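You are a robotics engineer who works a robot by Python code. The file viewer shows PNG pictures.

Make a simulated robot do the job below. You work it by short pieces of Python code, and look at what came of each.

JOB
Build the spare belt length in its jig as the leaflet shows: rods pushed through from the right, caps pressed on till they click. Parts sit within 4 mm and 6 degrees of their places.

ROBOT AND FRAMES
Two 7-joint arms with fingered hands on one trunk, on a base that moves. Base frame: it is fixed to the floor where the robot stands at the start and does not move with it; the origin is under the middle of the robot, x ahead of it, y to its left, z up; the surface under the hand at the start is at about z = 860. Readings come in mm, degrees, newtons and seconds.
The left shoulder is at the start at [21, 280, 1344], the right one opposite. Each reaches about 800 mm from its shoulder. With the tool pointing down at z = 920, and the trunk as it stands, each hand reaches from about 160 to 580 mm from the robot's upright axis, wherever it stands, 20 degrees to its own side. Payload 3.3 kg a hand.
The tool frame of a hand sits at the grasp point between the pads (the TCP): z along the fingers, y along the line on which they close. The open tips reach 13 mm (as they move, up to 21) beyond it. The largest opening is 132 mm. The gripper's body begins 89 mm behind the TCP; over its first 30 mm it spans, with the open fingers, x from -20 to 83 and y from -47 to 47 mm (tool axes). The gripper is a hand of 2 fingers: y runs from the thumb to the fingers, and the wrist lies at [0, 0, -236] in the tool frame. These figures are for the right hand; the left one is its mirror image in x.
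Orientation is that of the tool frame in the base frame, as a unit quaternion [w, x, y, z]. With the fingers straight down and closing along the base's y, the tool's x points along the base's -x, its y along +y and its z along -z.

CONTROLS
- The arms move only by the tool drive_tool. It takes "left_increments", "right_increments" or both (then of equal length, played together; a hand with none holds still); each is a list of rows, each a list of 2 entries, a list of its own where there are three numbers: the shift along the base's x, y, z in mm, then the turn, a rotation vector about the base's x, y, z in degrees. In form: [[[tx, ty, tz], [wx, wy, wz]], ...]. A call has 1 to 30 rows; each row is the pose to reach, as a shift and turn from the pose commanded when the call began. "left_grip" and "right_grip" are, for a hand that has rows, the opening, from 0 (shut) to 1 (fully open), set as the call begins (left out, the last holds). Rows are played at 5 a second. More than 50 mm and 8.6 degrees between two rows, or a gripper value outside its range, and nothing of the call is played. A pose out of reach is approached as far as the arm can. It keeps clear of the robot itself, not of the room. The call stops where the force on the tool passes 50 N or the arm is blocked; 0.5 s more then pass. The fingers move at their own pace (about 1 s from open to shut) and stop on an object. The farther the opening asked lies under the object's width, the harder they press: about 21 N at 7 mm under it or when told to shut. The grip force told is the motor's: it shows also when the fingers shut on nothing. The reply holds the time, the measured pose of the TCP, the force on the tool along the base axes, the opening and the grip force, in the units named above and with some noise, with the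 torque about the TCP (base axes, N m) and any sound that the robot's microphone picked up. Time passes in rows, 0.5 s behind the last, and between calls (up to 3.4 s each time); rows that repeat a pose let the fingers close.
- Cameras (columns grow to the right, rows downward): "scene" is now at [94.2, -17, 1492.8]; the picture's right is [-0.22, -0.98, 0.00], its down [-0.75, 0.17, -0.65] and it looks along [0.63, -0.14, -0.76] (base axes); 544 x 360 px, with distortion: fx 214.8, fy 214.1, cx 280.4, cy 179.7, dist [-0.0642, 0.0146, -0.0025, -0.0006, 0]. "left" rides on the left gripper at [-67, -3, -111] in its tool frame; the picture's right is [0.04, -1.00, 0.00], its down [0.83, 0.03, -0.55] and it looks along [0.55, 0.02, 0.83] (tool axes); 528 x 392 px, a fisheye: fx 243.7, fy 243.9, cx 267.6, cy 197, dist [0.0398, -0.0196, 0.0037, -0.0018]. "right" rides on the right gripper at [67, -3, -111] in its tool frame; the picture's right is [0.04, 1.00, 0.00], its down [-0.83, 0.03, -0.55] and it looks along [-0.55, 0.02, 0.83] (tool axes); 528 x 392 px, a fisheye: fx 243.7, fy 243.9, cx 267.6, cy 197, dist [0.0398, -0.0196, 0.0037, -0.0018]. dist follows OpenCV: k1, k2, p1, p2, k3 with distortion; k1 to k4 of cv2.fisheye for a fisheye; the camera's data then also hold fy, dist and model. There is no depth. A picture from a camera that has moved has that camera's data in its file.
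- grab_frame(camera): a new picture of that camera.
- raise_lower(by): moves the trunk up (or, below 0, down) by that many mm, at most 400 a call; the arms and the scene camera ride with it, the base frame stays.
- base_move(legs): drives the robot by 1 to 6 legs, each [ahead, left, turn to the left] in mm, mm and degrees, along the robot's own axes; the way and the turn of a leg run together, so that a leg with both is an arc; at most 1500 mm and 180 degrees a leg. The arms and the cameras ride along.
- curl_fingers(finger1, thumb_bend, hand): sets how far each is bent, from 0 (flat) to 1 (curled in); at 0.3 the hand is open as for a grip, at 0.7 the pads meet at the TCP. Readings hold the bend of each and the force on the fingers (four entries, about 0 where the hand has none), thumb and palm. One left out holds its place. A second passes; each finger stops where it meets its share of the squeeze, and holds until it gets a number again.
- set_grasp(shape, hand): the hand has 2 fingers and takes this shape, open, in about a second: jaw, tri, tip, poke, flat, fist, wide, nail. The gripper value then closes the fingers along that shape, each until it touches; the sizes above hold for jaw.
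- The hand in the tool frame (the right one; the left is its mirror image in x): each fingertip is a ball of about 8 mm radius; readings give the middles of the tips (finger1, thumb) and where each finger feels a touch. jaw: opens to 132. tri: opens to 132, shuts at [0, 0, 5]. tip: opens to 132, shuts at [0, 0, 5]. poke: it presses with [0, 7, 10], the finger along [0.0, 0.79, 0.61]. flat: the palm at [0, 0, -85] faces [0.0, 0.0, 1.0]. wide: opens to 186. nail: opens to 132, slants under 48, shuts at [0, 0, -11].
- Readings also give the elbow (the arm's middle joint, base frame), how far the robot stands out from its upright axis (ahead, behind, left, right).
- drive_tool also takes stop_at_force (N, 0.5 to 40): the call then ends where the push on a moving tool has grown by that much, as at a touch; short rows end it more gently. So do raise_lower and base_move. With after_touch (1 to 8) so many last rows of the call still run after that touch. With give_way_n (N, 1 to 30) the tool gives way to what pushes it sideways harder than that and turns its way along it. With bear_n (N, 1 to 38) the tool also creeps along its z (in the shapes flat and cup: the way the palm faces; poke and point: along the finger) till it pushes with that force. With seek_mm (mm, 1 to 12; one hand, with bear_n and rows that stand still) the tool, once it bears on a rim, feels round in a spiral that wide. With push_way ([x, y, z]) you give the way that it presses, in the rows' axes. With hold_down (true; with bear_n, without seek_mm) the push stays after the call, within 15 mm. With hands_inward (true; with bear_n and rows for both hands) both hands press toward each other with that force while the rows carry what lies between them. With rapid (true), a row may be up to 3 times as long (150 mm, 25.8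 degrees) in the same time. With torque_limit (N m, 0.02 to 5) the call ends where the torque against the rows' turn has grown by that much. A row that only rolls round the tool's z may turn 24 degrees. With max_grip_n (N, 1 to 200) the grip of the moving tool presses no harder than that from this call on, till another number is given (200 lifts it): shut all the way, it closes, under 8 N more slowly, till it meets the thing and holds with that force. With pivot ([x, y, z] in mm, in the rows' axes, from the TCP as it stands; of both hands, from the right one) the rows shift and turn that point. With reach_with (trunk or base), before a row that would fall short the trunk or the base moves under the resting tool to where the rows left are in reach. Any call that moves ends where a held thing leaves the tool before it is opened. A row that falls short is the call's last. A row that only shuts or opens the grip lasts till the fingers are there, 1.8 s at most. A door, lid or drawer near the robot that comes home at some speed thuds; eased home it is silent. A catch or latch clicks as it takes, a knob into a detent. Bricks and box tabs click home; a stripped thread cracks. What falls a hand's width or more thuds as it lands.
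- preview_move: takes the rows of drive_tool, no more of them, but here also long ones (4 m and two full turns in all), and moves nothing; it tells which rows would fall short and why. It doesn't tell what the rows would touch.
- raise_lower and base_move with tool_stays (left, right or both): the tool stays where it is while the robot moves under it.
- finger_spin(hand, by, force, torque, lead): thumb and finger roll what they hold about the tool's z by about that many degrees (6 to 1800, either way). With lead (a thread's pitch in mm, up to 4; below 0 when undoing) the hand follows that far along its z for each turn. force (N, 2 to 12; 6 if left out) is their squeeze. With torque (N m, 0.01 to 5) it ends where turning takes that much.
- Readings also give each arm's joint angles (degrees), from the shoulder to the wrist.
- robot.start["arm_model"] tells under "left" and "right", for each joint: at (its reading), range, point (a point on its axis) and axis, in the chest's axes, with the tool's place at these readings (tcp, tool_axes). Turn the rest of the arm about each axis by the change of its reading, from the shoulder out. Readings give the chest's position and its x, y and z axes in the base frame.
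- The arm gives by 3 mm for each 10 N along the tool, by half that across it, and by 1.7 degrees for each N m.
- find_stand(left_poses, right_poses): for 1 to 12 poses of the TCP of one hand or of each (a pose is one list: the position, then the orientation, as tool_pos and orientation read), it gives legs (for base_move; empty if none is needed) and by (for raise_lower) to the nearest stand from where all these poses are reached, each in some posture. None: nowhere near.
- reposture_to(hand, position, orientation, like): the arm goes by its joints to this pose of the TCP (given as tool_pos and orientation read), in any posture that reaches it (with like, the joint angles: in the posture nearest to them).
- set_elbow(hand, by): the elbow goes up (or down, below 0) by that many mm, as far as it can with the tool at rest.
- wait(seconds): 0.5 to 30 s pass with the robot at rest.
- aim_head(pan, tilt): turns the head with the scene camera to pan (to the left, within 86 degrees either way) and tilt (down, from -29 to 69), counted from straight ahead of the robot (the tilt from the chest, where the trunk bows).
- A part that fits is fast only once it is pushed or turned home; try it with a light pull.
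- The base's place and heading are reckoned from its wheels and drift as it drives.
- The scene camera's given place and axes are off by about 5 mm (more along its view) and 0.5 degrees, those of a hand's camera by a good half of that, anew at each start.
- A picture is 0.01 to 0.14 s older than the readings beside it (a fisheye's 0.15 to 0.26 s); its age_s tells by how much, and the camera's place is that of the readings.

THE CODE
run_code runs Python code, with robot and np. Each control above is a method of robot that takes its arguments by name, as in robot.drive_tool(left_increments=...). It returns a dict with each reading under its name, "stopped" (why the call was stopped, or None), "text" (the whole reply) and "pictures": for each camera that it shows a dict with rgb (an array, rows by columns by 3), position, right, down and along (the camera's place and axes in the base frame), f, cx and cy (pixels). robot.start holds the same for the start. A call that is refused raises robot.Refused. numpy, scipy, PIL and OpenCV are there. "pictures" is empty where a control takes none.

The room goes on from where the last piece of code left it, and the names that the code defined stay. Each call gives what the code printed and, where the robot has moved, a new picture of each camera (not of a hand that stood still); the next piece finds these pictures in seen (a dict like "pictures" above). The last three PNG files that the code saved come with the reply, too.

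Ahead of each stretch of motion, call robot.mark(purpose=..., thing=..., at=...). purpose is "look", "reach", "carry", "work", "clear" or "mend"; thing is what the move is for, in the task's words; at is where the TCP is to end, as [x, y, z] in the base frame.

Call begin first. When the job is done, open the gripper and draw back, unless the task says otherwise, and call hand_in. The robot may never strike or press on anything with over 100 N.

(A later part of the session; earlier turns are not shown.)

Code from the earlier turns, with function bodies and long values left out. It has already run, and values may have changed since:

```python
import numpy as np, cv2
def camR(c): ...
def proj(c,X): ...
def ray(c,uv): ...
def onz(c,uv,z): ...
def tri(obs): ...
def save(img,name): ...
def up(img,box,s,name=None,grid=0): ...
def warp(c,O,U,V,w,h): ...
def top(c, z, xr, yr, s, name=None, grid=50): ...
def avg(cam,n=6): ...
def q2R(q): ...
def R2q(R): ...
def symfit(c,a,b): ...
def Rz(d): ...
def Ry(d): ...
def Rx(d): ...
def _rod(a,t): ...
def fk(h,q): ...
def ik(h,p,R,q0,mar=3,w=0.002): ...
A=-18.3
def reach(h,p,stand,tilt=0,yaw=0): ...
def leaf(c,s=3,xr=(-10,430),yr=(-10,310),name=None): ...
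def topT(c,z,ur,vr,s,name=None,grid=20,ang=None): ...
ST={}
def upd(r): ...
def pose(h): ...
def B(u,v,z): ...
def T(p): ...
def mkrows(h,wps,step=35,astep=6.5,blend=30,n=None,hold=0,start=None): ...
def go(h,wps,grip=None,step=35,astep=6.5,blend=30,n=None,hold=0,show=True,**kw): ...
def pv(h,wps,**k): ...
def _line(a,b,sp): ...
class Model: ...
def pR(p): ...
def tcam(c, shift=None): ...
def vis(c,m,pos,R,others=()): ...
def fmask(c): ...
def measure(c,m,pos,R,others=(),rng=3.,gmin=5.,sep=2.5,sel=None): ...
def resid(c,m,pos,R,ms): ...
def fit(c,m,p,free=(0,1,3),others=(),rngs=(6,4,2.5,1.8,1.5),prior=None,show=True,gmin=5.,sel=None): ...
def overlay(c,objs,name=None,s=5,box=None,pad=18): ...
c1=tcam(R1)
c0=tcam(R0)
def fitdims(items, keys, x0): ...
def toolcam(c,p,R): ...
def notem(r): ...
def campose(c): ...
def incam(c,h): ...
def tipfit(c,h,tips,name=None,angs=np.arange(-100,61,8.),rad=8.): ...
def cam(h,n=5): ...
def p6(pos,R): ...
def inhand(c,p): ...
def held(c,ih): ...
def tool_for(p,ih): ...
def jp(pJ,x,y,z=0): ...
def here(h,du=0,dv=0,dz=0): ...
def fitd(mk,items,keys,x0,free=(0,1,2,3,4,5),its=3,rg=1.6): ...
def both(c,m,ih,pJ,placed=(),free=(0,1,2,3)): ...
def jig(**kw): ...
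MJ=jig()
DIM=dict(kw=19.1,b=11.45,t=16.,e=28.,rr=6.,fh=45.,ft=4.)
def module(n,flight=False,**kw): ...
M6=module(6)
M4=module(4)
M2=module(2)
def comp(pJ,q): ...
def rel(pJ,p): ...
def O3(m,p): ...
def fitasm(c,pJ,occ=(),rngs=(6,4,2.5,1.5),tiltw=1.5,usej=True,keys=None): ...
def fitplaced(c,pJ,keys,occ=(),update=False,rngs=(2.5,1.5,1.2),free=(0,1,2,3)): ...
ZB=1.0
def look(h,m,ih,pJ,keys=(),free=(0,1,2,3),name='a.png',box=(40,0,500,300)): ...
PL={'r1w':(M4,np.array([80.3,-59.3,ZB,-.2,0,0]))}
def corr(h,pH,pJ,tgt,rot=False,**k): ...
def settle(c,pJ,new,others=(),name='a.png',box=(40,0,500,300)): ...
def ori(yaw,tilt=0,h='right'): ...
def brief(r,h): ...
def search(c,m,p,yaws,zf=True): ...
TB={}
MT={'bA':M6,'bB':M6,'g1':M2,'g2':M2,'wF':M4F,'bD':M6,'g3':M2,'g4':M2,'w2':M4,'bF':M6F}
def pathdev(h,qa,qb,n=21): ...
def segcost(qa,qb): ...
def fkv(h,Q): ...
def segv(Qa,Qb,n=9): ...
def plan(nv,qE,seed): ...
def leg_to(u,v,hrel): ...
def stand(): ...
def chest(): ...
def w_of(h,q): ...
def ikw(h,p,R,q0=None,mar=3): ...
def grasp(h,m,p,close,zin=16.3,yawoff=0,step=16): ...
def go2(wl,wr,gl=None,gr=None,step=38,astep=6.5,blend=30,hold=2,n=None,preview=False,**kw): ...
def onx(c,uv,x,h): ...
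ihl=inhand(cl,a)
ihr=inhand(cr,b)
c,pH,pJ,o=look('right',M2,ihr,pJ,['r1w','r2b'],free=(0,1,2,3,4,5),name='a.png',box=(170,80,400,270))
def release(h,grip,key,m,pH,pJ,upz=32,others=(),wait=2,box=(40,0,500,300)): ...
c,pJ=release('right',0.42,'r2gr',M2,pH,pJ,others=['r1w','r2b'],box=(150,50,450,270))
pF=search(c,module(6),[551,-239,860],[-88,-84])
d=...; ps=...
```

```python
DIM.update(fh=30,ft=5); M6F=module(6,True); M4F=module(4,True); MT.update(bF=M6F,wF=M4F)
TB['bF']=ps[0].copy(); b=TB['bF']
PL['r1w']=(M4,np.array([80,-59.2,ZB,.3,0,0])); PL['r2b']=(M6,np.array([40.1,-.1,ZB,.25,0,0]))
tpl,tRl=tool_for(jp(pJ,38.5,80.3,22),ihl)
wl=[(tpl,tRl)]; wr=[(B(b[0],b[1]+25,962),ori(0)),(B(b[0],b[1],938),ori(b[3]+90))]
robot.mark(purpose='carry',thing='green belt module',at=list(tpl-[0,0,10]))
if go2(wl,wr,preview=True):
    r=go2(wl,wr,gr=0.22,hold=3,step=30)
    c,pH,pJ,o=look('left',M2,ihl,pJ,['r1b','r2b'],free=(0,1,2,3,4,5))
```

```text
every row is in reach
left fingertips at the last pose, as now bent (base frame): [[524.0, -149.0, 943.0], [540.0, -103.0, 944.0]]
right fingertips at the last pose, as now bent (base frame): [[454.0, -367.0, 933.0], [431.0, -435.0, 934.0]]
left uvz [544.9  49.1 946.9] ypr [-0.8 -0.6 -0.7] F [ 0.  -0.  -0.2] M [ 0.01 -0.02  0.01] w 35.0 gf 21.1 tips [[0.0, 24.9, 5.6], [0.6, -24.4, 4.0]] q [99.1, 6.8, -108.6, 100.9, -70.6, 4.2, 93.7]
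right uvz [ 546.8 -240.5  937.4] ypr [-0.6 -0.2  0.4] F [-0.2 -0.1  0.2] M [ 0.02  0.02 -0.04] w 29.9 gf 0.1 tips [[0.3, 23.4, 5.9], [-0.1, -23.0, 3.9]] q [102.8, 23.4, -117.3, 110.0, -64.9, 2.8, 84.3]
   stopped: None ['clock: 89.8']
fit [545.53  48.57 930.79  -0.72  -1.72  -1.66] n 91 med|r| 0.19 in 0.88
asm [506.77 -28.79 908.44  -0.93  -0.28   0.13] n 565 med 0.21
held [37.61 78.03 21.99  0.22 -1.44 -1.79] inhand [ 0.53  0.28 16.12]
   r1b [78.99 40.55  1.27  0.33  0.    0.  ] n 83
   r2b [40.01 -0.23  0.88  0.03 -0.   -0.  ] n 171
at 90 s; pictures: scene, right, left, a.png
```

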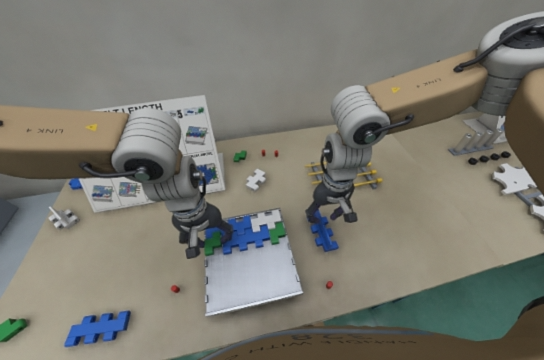

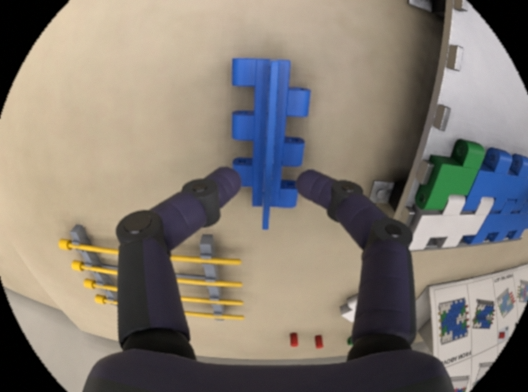

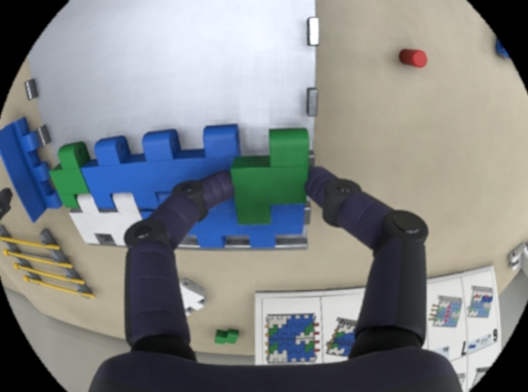

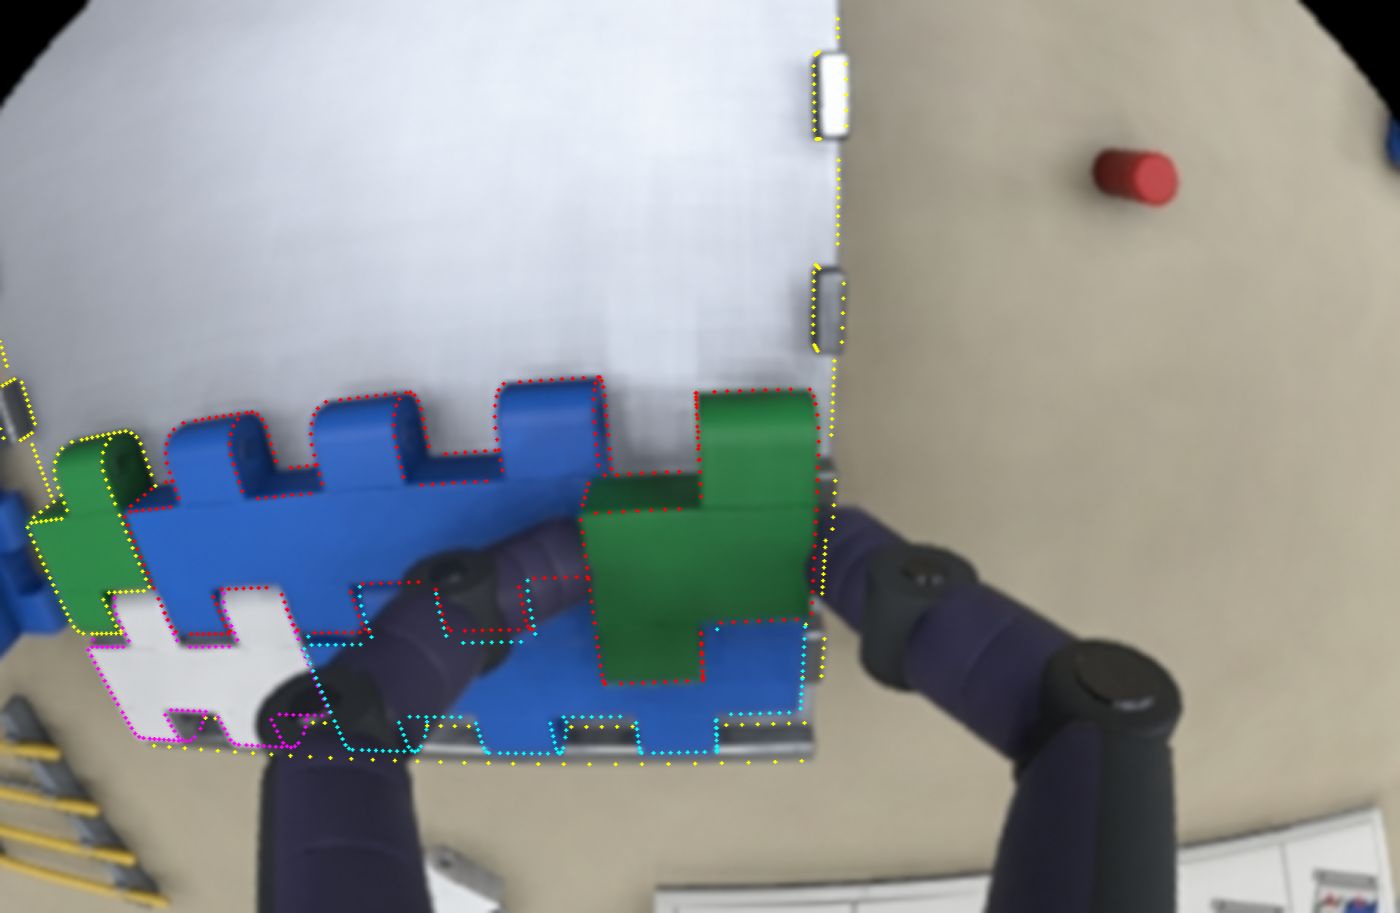

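```python
def servo(h,m,ih,pH,pJ,tgt,keys,tol=(.8,.5,1.5,.4),it=3,**k):
    for i in range(it):
        q=rel(pJ,pH); e=np.array(tgt)-q[:4]
        if i>0 and (np.abs(e)<tol).all(): break
        r=corr(h,pH,pJ,tgt,rot=abs(e[3])>tol[3],n=1 if np.abs(e[:3]).max()<5 else 2,**k)
        c,pH,pJ,o=look(h,m,ih,pJ,keys,free=(0,1,2,3,4,5),name=None)
        F=T(r[h+'_mean force']) if h+'_mean force' in r else T(r[h+'_ft_force'])
        if F[2]>1.2: print('contact'); break
    e=np.array(tgt)-rel(pJ,pH)[:4]
    return c,pH,pJ,bool((np.abs(e)<np.array(tol)*1.3).all())
c,pH,pJ,ok=servo('left',M2,ihl,pH,pJ,[38.8,80.4,18.5,.2],['r1b','r2b'])
if ok: c,pH,pJ,ok=servo('left',M2,ihl,pH,pJ,[38.8,80.4,14.3,.2],['r1b','r2b'],it=1)
```

```text
cmd [ 1.25  2.36 -3.48] dyaw 0
left uvz [545.6  51.7 943.9] ypr [-0.8 -0.6 -0.7] F [-0.1 -0.  -0.2] M [ 0.01 -0.04 -0.03] w 35.0 gf 20.9 tips [[0.0, 24.9, 5.6], [0.6, -24.4, 4.0]] q [98.8, 7.2, -108.9, 100.8, -70.4, 4.0, 93.1]
   stopped: None ['clock: 90.7']
fit [546.35  51.25 927.76  -0.68  -1.71  -1.62] n 90 med|r| 0.17 in 0.88
asm [506.15 -29.11 908.2   -0.89  -0.35   0.1 ] n 545 med 0.21
held [39.06 81.01 19.19  0.21 -1.36 -1.72] inhand [ 0.54  0.28 16.15]
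   r1b [78.95 40.58  1.36  0.31  0.    0.  ] n 85
   r2b [40.03 -0.22  0.87  0.03 -0.   -0.  ] n 175
cmd [-0.26 -0.61 -0.69] dyaw 0
left uvz [545.8  50.2 942.5] ypr [-0.8 -0.6 -0.7] F [-0.   0.  -0.1] M [-0.04  0.02 -0.01] w 35.0 gf 21.1 tips [[0.0, 24.9, 5.6], [0.6, -24.4, 4.0]] q [98.7, 7.0, -108.8, 100.8, -70.4, 3.9, 93.3]
   stopped: None ['clock: 91.6']
fit [546.49  49.74 926.44  -0.66  -1.55  -1.66] n 90 med|r| 0.19 in 0.93
asm [507.38 -29.21 907.01  -0.85  -0.34   0.12] n 558 med 0.21
held [38.04 79.57 19.05  0.2  -1.21 -1.77] inhand [ 0.5   0.27 16.07]
   r1b [79.05 40.6   1.26  0.28  0.    0.  ] n 85
   r2b [40.03 -0.24  0.9  -0.01 -0.   -0.  ] n 167
cmd [ 0.78  0.82 -0.55] dyaw 0
left uvz [545.9  50.7 944.2] ypr [-0.8 -0.6 -0.7] F [-0.2 -0.2 -0.5] M [-0.01  0.05  0.06] w 35.0 gf 20.8 tips [[0.0, 24.9, 5.6], [0.6, -24.4, 4.0]] q [98.7, 7.1, -108.9, 100.7, -70.3, 3.9, 93.1]
   stopped: None ['clock: 92.5']
fit [546.61  50.18 928.07  -0.65  -1.61  -1.67] n 89 med|r| 0.19 in 0.91
asm [506.58 -29.72 909.11  -0.9   -0.34   0.12] n 546 med 0.2
held [38.89 80.55 18.57  0.26 -1.27 -1.79] inhand [ 0.56  0.28 16.14]
   r1b [78.9  40.58  1.34  0.22  0.    0.  ] n 85
   r2b [40.07 -0.23  0.91 -0.01 -0.   -0.  ] n 170
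cmd [-0.06 -0.15 -4.27] dyaw 0
left uvz [546.2  49.8 940.7] ypr [-0.8 -0.6 -0.7] F [0.  0.1 0.7] M [-0.05  0.02 -0.02] w 35.0 gf 21.2 tips [[0.0, 24.9, 5.6], [-0.7, -24.8, 4.3]] q [98.1, 7.0, -109.2, 100.2, -70.0, 3.4, 92.8]
   stopped: None ['clock: 93.4']
fit [546.82  49.37 924.68  -0.64  -1.52  -1.62] n 90 med|r| 0.16 in 0.92
asm [506.52 -30.18 909.57  -0.88  -0.35   0.13] n 544 med 0.22
held [39.17 80.19 14.7   0.24 -1.17 -1.74] inhand [ 0.49  0.24 16.03]
   r1b [79.14 40.56  0.99  0.24  0.    0.  ] n 83
   r2b [40.06 -0.28  0.85 -0.04 -0.   -0.  ] n 167
at 93 s; pictures: scene, left
```

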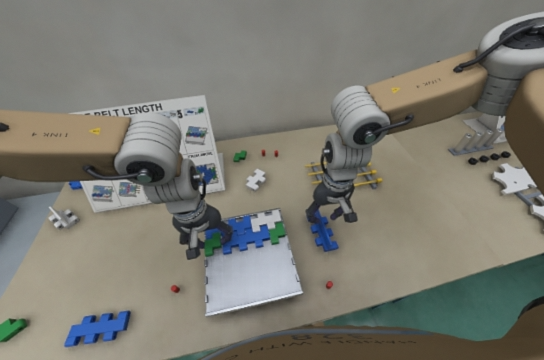

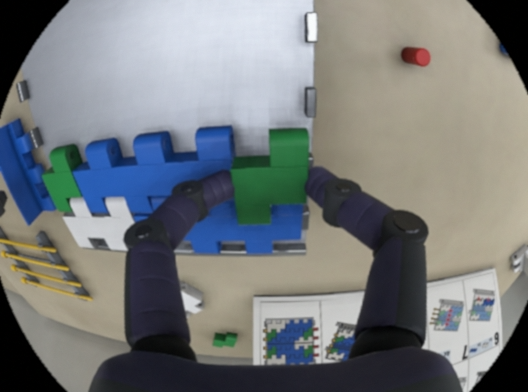

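```python
c,pJ=release('left',0.36,'r2gl',M2,pH,pJ,others=['r1b','r2b'],box=(60,50,400,270))
cr=cam('right'); 
d,ps=fitd(module,[(cr,(6,True),fit(cr,M6F,TB['bF'],free=(0,1,2,3)),())],['fh','ft'],[30,5],free=(0,1,2,3),rg=2)
overlay(cr,[(module(6,True,**d),ps[0])],'b.png',s=5);
```

```text
left uvz [546.2  51.3 969.9] ypr [-0.8 -0.6 -0.7] F [ 0.2  0.2 -0.2] M [-0.01  0.01 -0.01] w 47.9 gf 0.0 tips [[-0.1, 31.7, 6.3], [-0.2, -31.5, 4.4]] q [104.0, 7.0, -110.1, 102.8, -68.5, 8.3, 95.2]
   stopped: None ['clock: 95.6']
asm [506.8  -28.72 907.89  -0.87  -0.32   0.13] n 629 med 0.21
   r2gl [40.75 78.58  1.28 -1.2  -0.   -0.01] n 52
   r1b [78.76 40.57  1.57  0.23  0.    0.  ] n 105
   r2b [40.1  -0.39  0.6  -0.01 -0.   -0.  ] n 167
fit [ 545.32 -241.24  860.97  -91.12    0.      0.  ] n 303 med|r| 0.21 in 0.83
{'fh': 37.44, 'ft': 4.02} med 0.166
    [ 545.36 -241.29  860.91  -91.16    0.      0.  ]
at 96 s; pictures: scene, left, a.png, b.png
```

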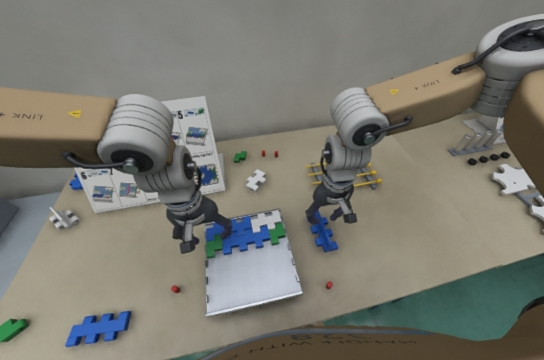

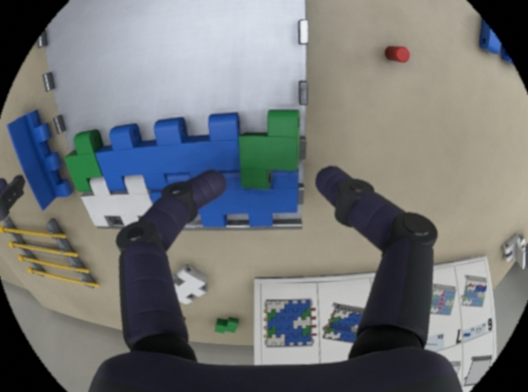

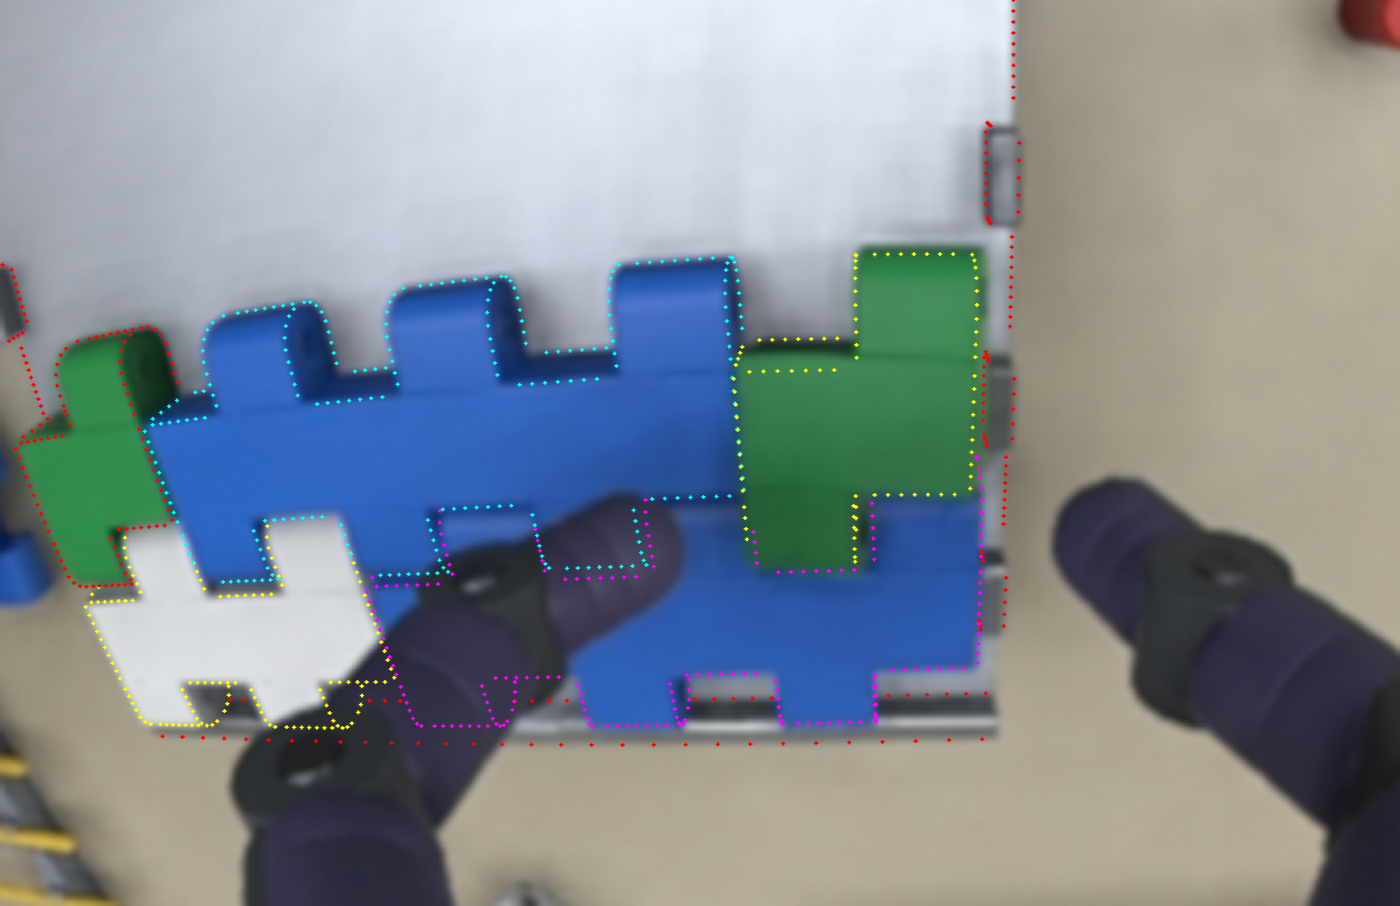

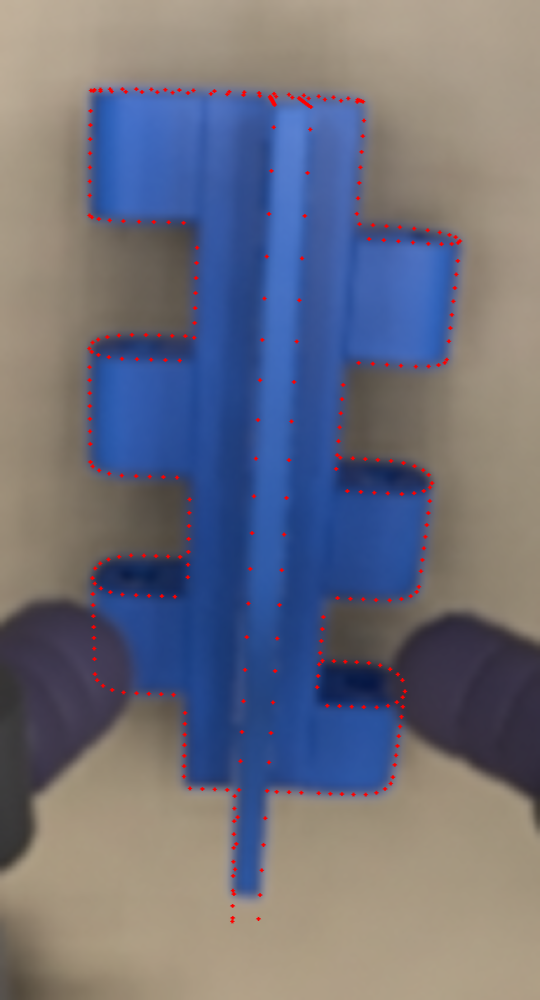

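```python
oth=[O3(MJ,pJ)]+[O3(PL[j][0],comp(pJ,PL[j][1])) for j in PL if j!='r2gl']
res=[]
for pit in (-20,-12,-5,5):
    p0=comp(pJ,[39.5,79.5,1+abs(pit)*.35,0,pit,0])
    p=fit(c,M2,p0,free=(0,1,2,3,4,5),others=oth,rngs=(4,3,2,1.5,1.2)); print(rel(pJ,p).round(2)); res.append(p)
a=overlay(c,[(M2,res[1])],None,box=(215,95,325,215),s=7); b=up(c['rgb'],(215,95,325,215),7); save(np.hstack([a,b]),'a.png')
S5=avg('scene',8); up(S5['rgb'],(190,205,310,275),11,'b.png');
up(cr['rgb'],(400,120,528,260),7,'c.png');
```

```text
fit [547.25  52.09 916.26  -2.42 -10.68   6.65] n 108 med|r| 0.17 in 0.77
[ 39.26  81.43   7.97  -1.52 -10.37   6.51]
fit [547.26  52.1  916.24  -2.4  -10.67   6.69] n 107 med|r| 0.17 in 0.77
[ 39.27  81.45   7.94  -1.5  -10.36   6.55]
fit [547.26  52.1  916.24  -2.4  -10.67   6.69] n 107 med|r| 0.17 in 0.77
[ 39.27  81.45   7.94  -1.5  -10.36   6.55]
fit [545.95  48.95 916.43  -2.33  -1.77  -5.61] n 77 med|r| 0.27 in 0.7
[38.01 78.27  8.15 -1.45 -1.46 -5.75]
at 96 s; pictures: a.png, b.png, c.png
```

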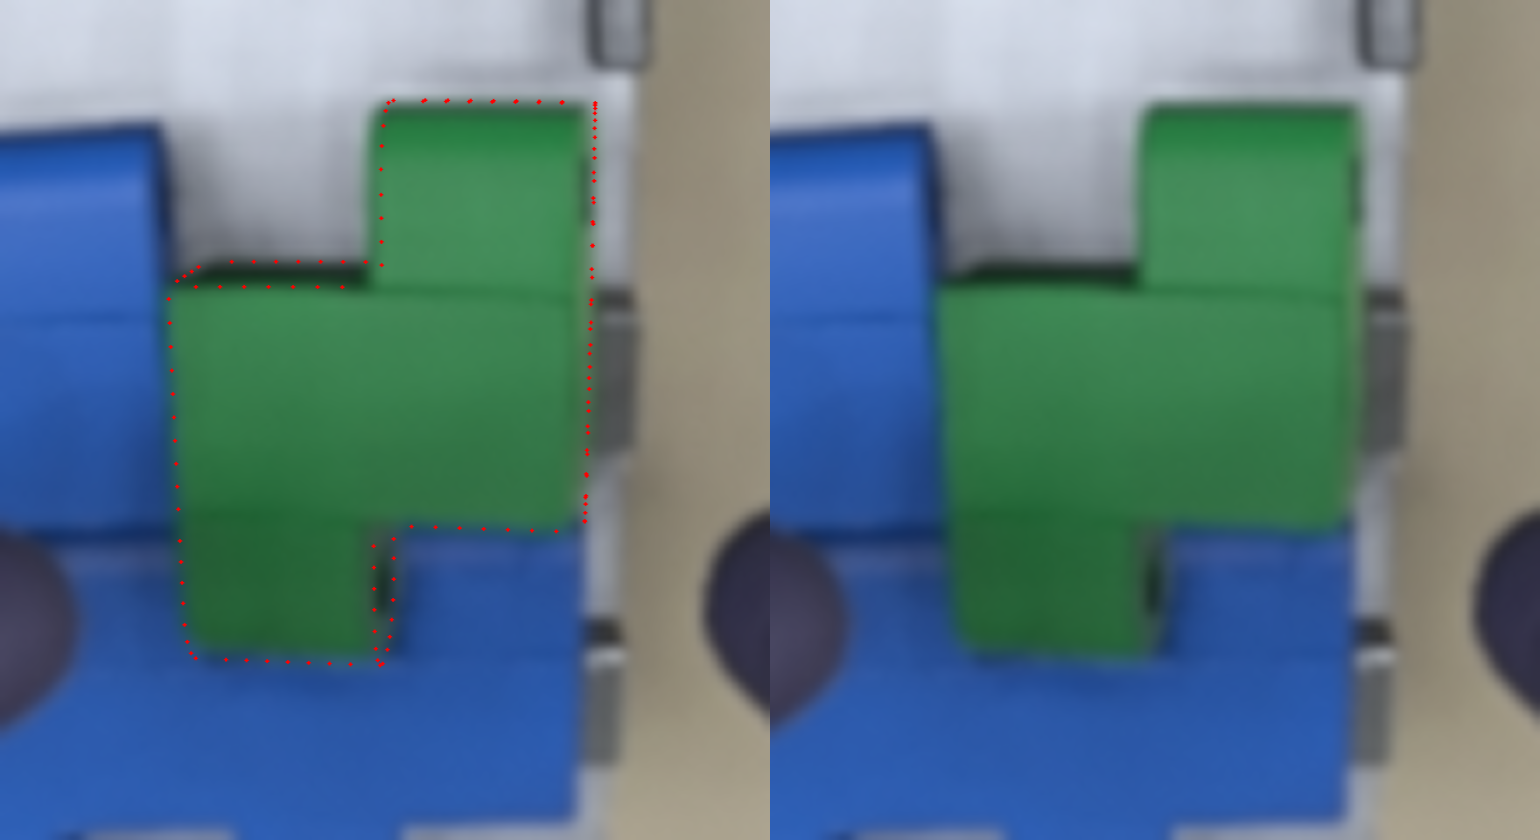

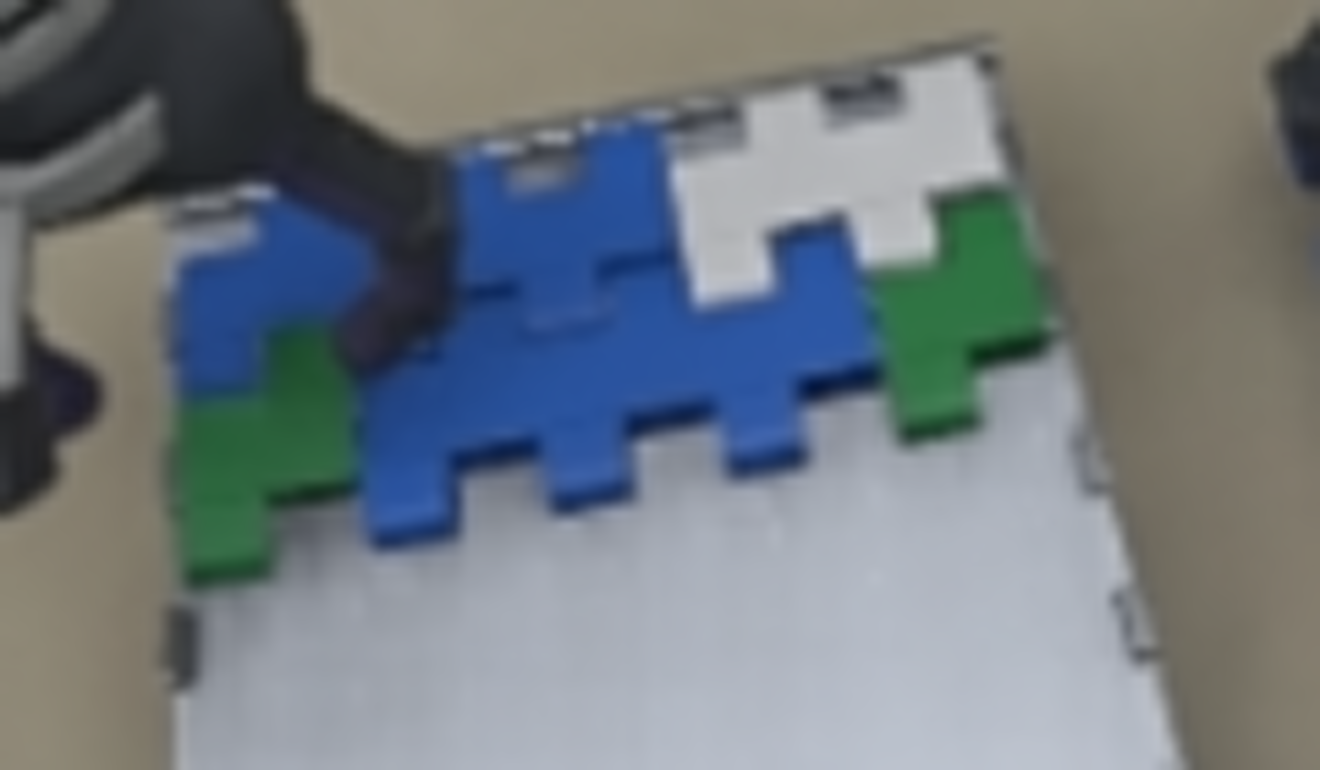

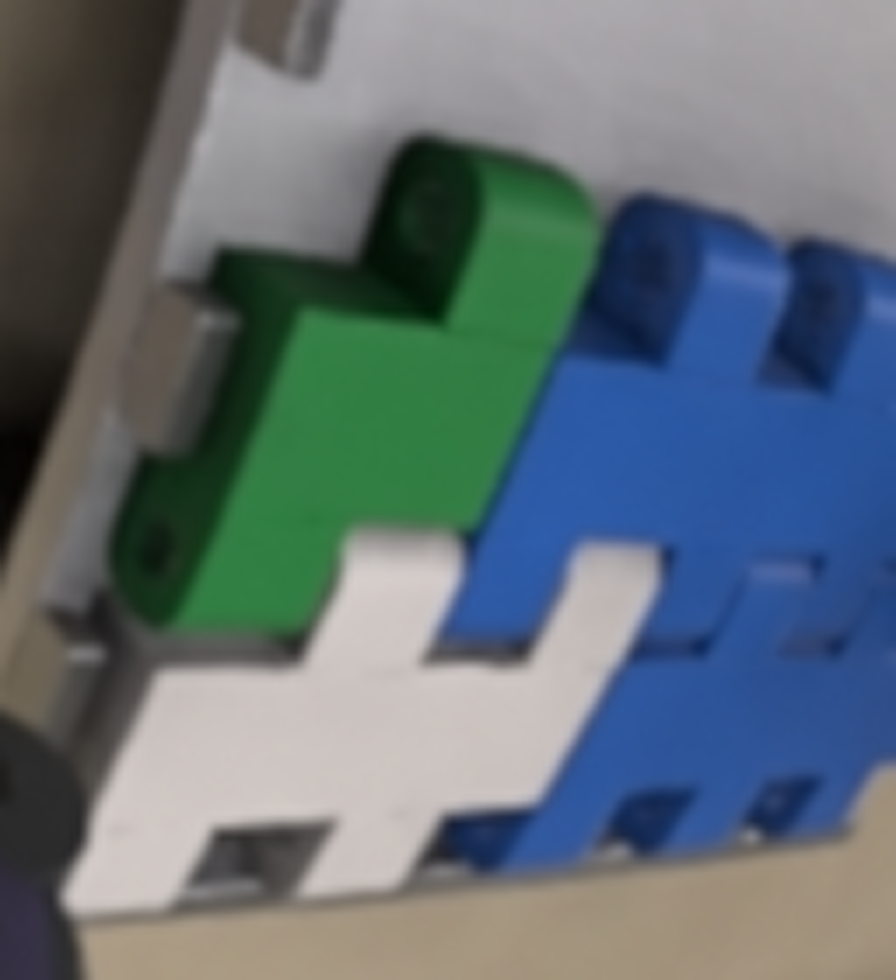

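```python
def J(x,y,z): return Rz(A)@jp(pJ,x,y,z)[:3]
robot.mark(purpose='mend',thing='green belt module',at=list(J(42.5,114.5,31)))
r=go('left',[(J(43,115.7,44),None)],n=3)
r=go('left',[(J(42.3,114.3,30.5),None)],n=5,stop_at_force=4.0,hold=1)
r=upd(robot.wait(seconds=0.5)); brief(r,'left')
c=cam('left'); pJ=fitasm(c,pJ,keys=['r1w','r1b','r2b','r2gr']); print('tcp in jig',rel(pJ,np.r_[c['tp'],0,0,0])[:3].round(1))
oth=[O3(MJ,pJ)]+[O3(PL[j][0],comp(pJ,PL[j][1])) for j in PL if j!='r2gl']
for p0 in ([39.3,80.4,1,0,0,0],[39.3,81.4,8,-1.5,-10,6]):
    p=fit(c,M2,comp(pJ,p0),free=(0,1,2,3,4,5),others=oth,rngs=(4,3,2,1.5,1.2)); print(rel(pJ,p).round(2))
up(c['rgb'],(140,90,330,260),6,'a.png');
```

```text
left uvz [551.9  86.3 952.8] ypr [-0.8 -0.6 -0.7] F [ 0.1 -0.2  0.3] M [-0.    0.01  0.  ] w 47.9 gf 0.0 tips [[-0.1, 31.7, 6.3], [-0.2, -31.5, 4.4]] q [102.2, 13.0, -112.6, 105.1, -67.2, 5.2, 91.1]
   stopped: None ['clock: 96.7']
left uvz [551.   84.1 946.7] ypr [-0.8 -0.6 -0.7] F [ 0.3 -0.2  0.3] M [ 0.03 -0.02  0.02] w 48.4 gf 0.1 tips [[0.2, 32.4, 5.6], [-0.2, -31.5, 4.4]] q [101.2, 12.8, -112.9, 104.8, -66.9, 4.2, 91.1]
   stopped: stopped in row 5 (left hand): the force on the tool changed by as much as was asked; the commanded pose now lies on the row's line, as far along as the tool got ['clock: 98.1', "stopped in row 5 (left hand): the force on the tool changed by as much as was asked; the commanded pose now lies on the row's line, as far along as the tool got"]
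left uvz [551.3  83.7 946.7] ypr [-0.8 -0.6 -0.7] F [ 0.  -0.2  1. ] M [-0.03  0.02  0.  ] w 48.1 gf 0.1 tips [[0.2, 32.4, 5.6], [-0.2, -31.5, 4.4]] q [101.2, 12.7, -112.9, 104.6, -66.9, 4.3, 91.0]
   stopped: None ['clock: 98.6']
asm [506.55 -30.41 908.47  -0.87  -0.49   0.26] n 552 med 0.2
tcp in jig [ 43.3 115.   37.3]
fit [546.4   50.27 914.73  -0.21  -1.55  10.2 ] n 77 med|r| 0.12 in 0.94
[38.68 81.31  5.56  0.66 -1.06  9.94]
fit [546.4   50.27 914.73  -0.21  -1.55  10.2 ] n 77 med|r| 0.12 in 0.94
[38.68 81.3   5.56  0.66 -1.06  9.94]
at 99 s; pictures: scene, left, a.png
```

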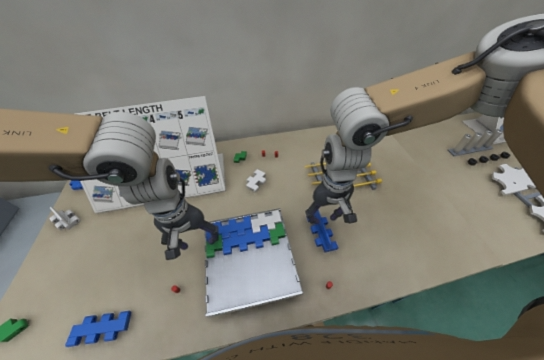

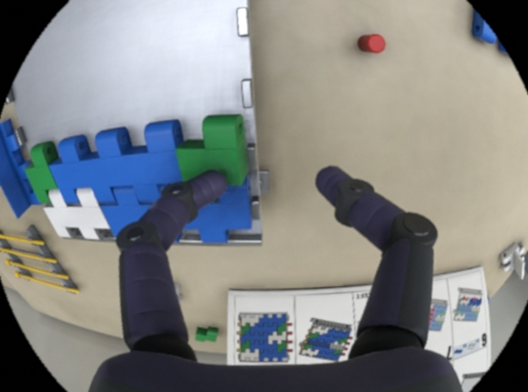

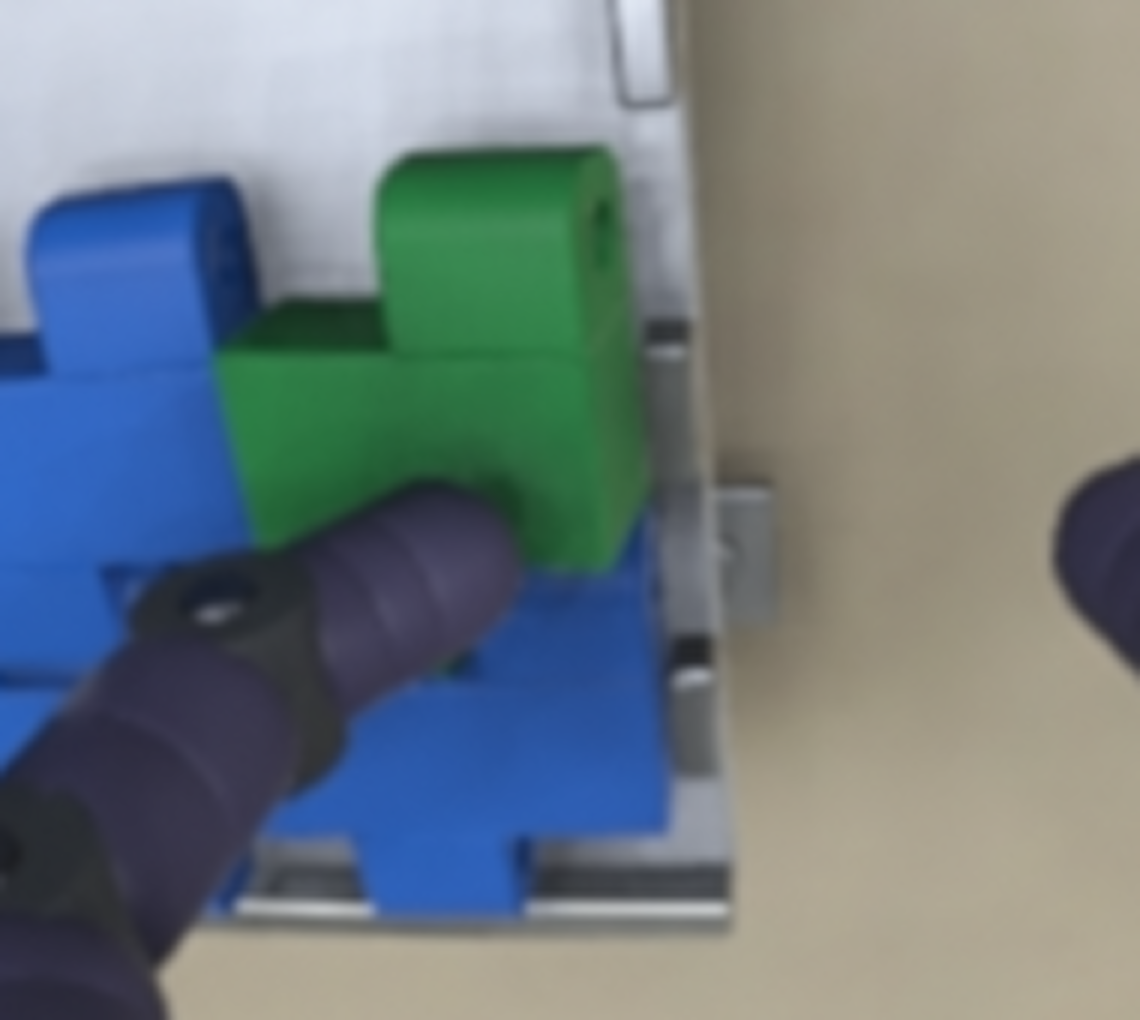

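```python
rows=[[list(map(float,B(0,-s,0))),[0,0,0]] for s in (0,0.8,1.6,2.4,3.0,3.0,3.0,3.0,3.0)]
r=upd(robot.drive_tool(left_increments=rows,bear_n=3.0)); brief(r,'left')
c=cam('left'); pJ=fitasm(c,pJ,keys=[]); print('tcp in jig',rel(pJ,np.r_[c['tp'],0,0,0])[:3].round(1))
oth=[O3(MJ,pJ)]+[O3(PL[j][0],comp(pJ,PL[j][1])) for j in PL if j!='r2gl']
for p0 in ([39.3,80,1,0,0,0],[38.7,81.3,5.5,.6,-1,10]):
    p=fit(c,M2,comp(pJ,p0),free=(0,1,2,3,4,5),others=oth,rngs=(4,3,2,1.5,1.2)); print(rel(pJ,p).round(2))
fitplaced(c,pJ,['r1w','r1b','r2b','r2gr'])
up(c['rgb'],(140,90,330,260),6,'a.png');
```

```text
left uvz [551.8  81.4 941.7] ypr [-0.8 -0.6 -0.7] F [-0.2  0.   0. ] M [ 0.   -0.01  0.01] w 47.5 gf 0.1 tips [[0.2, 32.4, 5.6], [-0.2, -31.5, 4.4]] q [100.6, 12.0, -113.0, 104.1, -66.8, 3.8, 91.1]
   stopped: None ['clock: 100.7']
asm [507.21 -30.29 907.34  -0.87  -0.01   0.11] n 123 med 0.2
tcp in jig [ 42.8 112.4  34.1]
fit [546.47  48.6  907.84   0.67  -1.6   -0.06] n 58 med|r| 0.12 in 0.95
[38.06 79.49  0.35  1.55 -1.58 -0.17]
fit [546.5   48.64 907.89   0.71  -1.73   0.03] n 61 med|r| 0.11 in 0.95
[38.08 79.52  0.39  1.58 -1.72 -0.08]
   r1w [ 79.52 -57.84   1.59   0.29  -0.    -0.  ] n 94
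   r1b [78.46 40.9   1.44  0.34  0.    0.  ] n 99
   r2b [39.84 -0.23  0.4   0.06  0.    0.  ] n 166
   r2gr [ 39.05 -79.97   0.79  -0.01  -0.    -0.  ] n 73
at 101 s; pictures: scene, left, a.png
```

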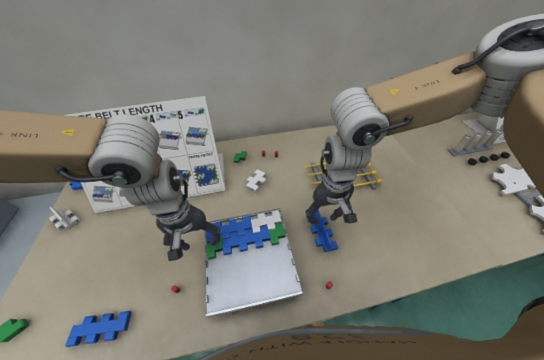

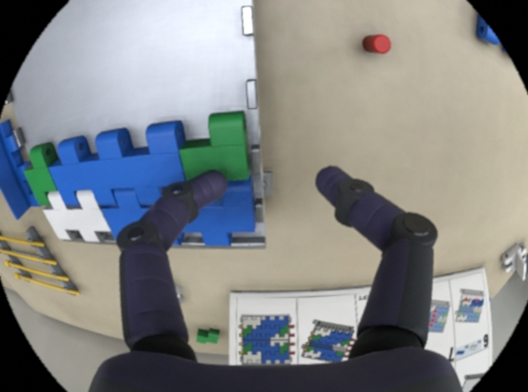

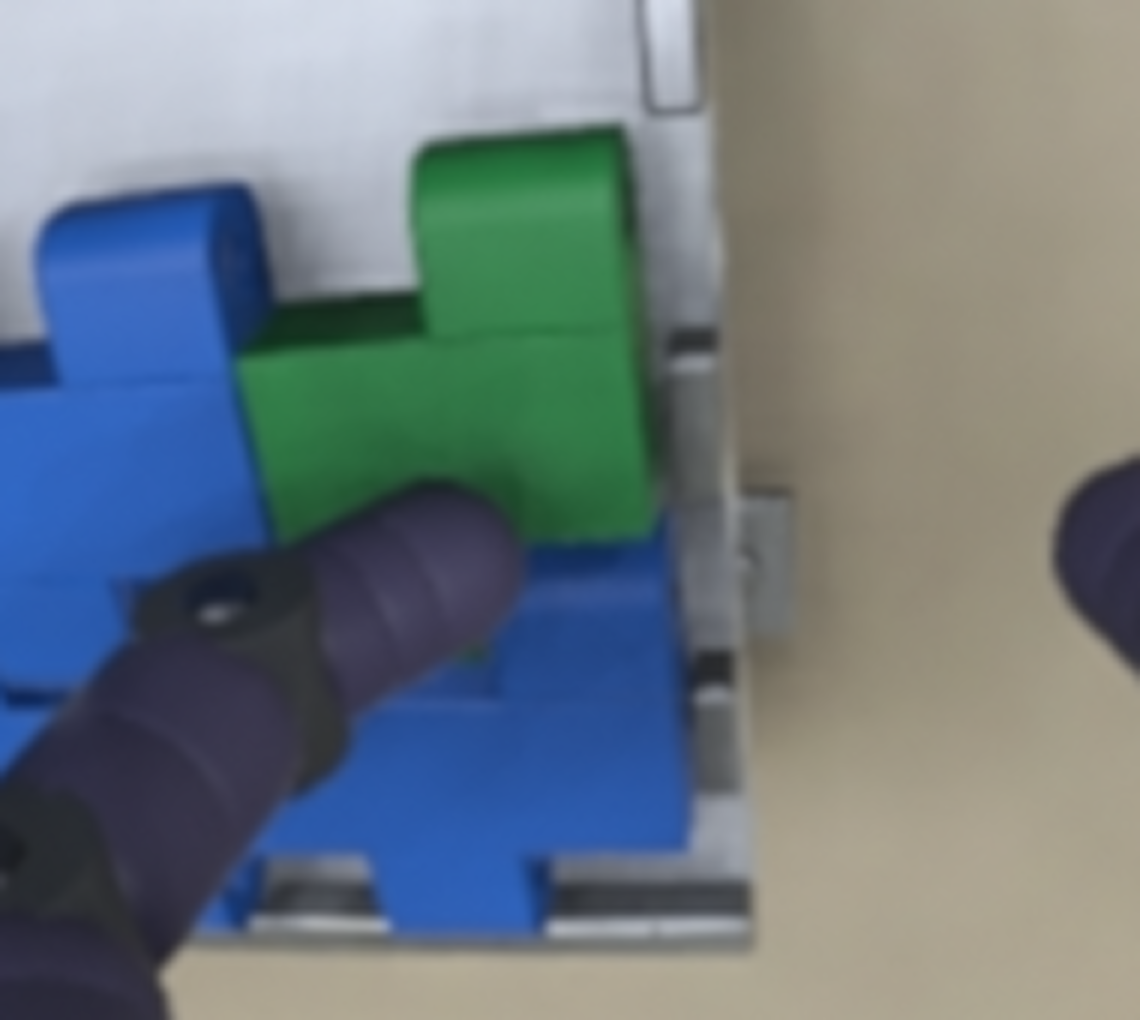

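```python
PL['r2gl']=(M2,np.array([38.4,79.4,ZB,1.5,0,0])); PL['r1b']=(M6,np.array([78.9,40.4,ZB,.3,0,0])); PL['r2b']=(M6,np.array([40.05,-.3,ZB,.1,0,0])); PL['r2gr']=(M2,np.array([39.5,-80.5,ZB,.2,0,0]))
DIM.update(fh=32,ft=4); M6F=module(6,True); M4F=module(4,True); MT.update(bF=M6F,wF=M4F)
TB['bF']=fit(cr,M6F,TB['bF'],free=(0,1,2,3))
w=TB['wF']
for tilt in (15,20,25,30):
    q1,e1=ikw('left',B(w[0],w[1],899),ori(w[3]+90,tilt,'left'))
    q2,e2=ikw('left',J(0,60,40),ori(-90.8,tilt,'left'),q1+[0,-30,0,30,0,0,120])
    print(tilt,q1.round(),round(e1,1),q2.round(),round(e2,1))
q,e=ikw('right',J(0,-40,40),ori(89.2),np.array(ST['right_joint angles'])+[0,0,0,0,0,0,-90]); print(q.round(),e)
for tilt in (20,25):
    wl=[(here('left',0,10,45),None),(B(650,330,1000),ori(20,12,'left')),(B(w[0]-14,w[1]-13,945),ori(w[3]+90,tilt,'left')),(B(w[0],w[1],899),None)]
    pv('left',wl,step=42,astep=7.5)
```

```text
fit [ 545.36 -241.27  860.91  -91.16    0.      0.  ] n 311 med|r| 0.2 in 0.86
15 [  80.   26. -144.   14.  -39.   36.   64.] 19.5 [  69.  -20.   -1.    5.   81. -112.  113.] 123.4
20 [  80.   25. -144.   14.  -39.   33.   65.] 7.9 [  69.  -20.    5.    5.   81. -109.  111.] 120.4
25 [  85.   29. -144.   28.  -37.   21.   70.] 0.0 [  69.  -20.   12.    5.   81. -105.  109.] 118.2
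30 [  88.   34. -138.   42.  -38.    5.   69.] 0.0 [  69.  -20.   17.    5.   81. -102.  107.] 116.8
[ 100.   -8. -109.   95.  -69.    7.   12.] 7.462079769804774e-05
left hand would fall short: row 15 (row 15: joint 3 at its end (1 is at the shoulder); short by 18.0 mm and 0.0 degrees; another posture of the arm reaches the last pose; with reach_with the robot looks for a place from which the rows are in reach)
left fingertips at the last pose, as now bent (base frame): [[904.0, 230.0, 895.0], [877.0, 288.0, 896.0]]
every row is in reach
left fingertips at the last pose, as now bent (base frame): [[904.0, 231.0, 895.0], [877.0, 289.0, 896.0]]
at 101 s; pictures: scene
```

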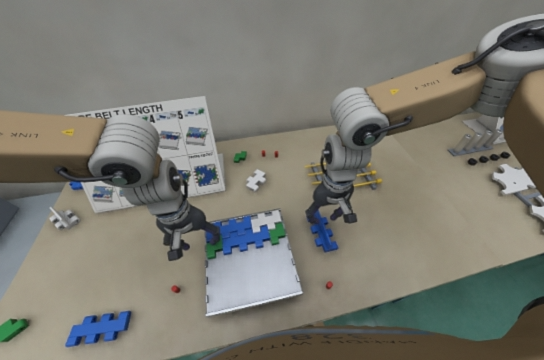

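```python
TILT=27
q2,e2=ikw('left',J(0,60,40),ori(-90.8,TILT,'left'),np.array(ST['left_joint angles'])+[0,0,0,0,0,0,-90]); print(q2.round(),e2)
b=TB['bF']; ZF=39.5
Rw=ori(w[3]+90,TILT,'left')
wl=[(here('left',0,10,45),None),(B(650,330,1000),ori(20,12,'left')),(B(w[0],w[1],899.5)-45*Rw[:,2],Rw)]
wr=[(B(b[0],b[1],b[2]+ZF),ori(b[3]+90))]
robot.mark(purpose='reach',thing='flighted belt modules',at=list(wr[0][0]))
if e2<1 and go2(wl,wr,preview=True,step=42,astep=7.5):
    r=go2(wl,wr,gl=0.22,step=42,astep=7.5,hold=3)
    cl=cam('left'); cr=cam('right')
    b=fit(cr,M6F,b,free=(0,1,2,3)); w=fit(cl,M4F,w,free=(0,1,2,3),rngs=(8,6,4,2.5,1.5)); print(inhand(cr,b)[0].round(2),inhand(cl,w)[0].round(2))
    overlay(cl,[(M4F,w)],'a.png',pad=50,s=4);overlay(cr,[(M6F,b)],'b.png',pad=40,s=4)
```

```text
[  91.   30. -108.  118.  -47.   -6.   -6.] 7.554134152425138e-05
every row is in reach
left fingertips at the last pose, as now bent (base frame): [[886.0, 222.0, 935.0], [859.0, 280.0, 937.0]]
right fingertips at the last pose, as now bent (base frame): [[449.0, -379.0, 895.0], [433.0, -422.0, 896.0]]
left uvz [747.8 511.2 942.4] ypr [ 43.1 -27.1   0.3] F [-0.   0.1 -0.1] M [0.01 0.   0.01] w 27.2 gf 0.0 tips [[-0.8, 21.2, 5.6], [-0.3, -23.3, 5.0]] q [93.8, 43.1, -121.6, 54.4, -53.1, -5.0, 60.2]
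right uvz [ 542.8 -244.6  900.6] ypr [-1.2 -0.  -0.2] F [-0.1 -0.   0.1] M [ 0.02 -0.    0.  ] w 30.0 gf 0.0 tips [[0.3, 23.4, 5.9], [-0.1, -23.0, 3.9]] q [96.9, 22.4, -119.6, 106.5, -62.4, -2.0, 82.3]
   stopped: None ['clock: 104.9']
fit [ 543.37 -243.15  858.96  -91.26    0.      0.  ] n 261 med|r| 0.2 in 0.8
fit [763.2  523.92 861.17 -46.24   0.     0.  ] n 244 med|r| 0.28 in 0.81
[-0.54  1.68 41.63] [-19.23   1.66  81.39]
at 105 s; pictures: scene, right, left, a.png, b.png
```

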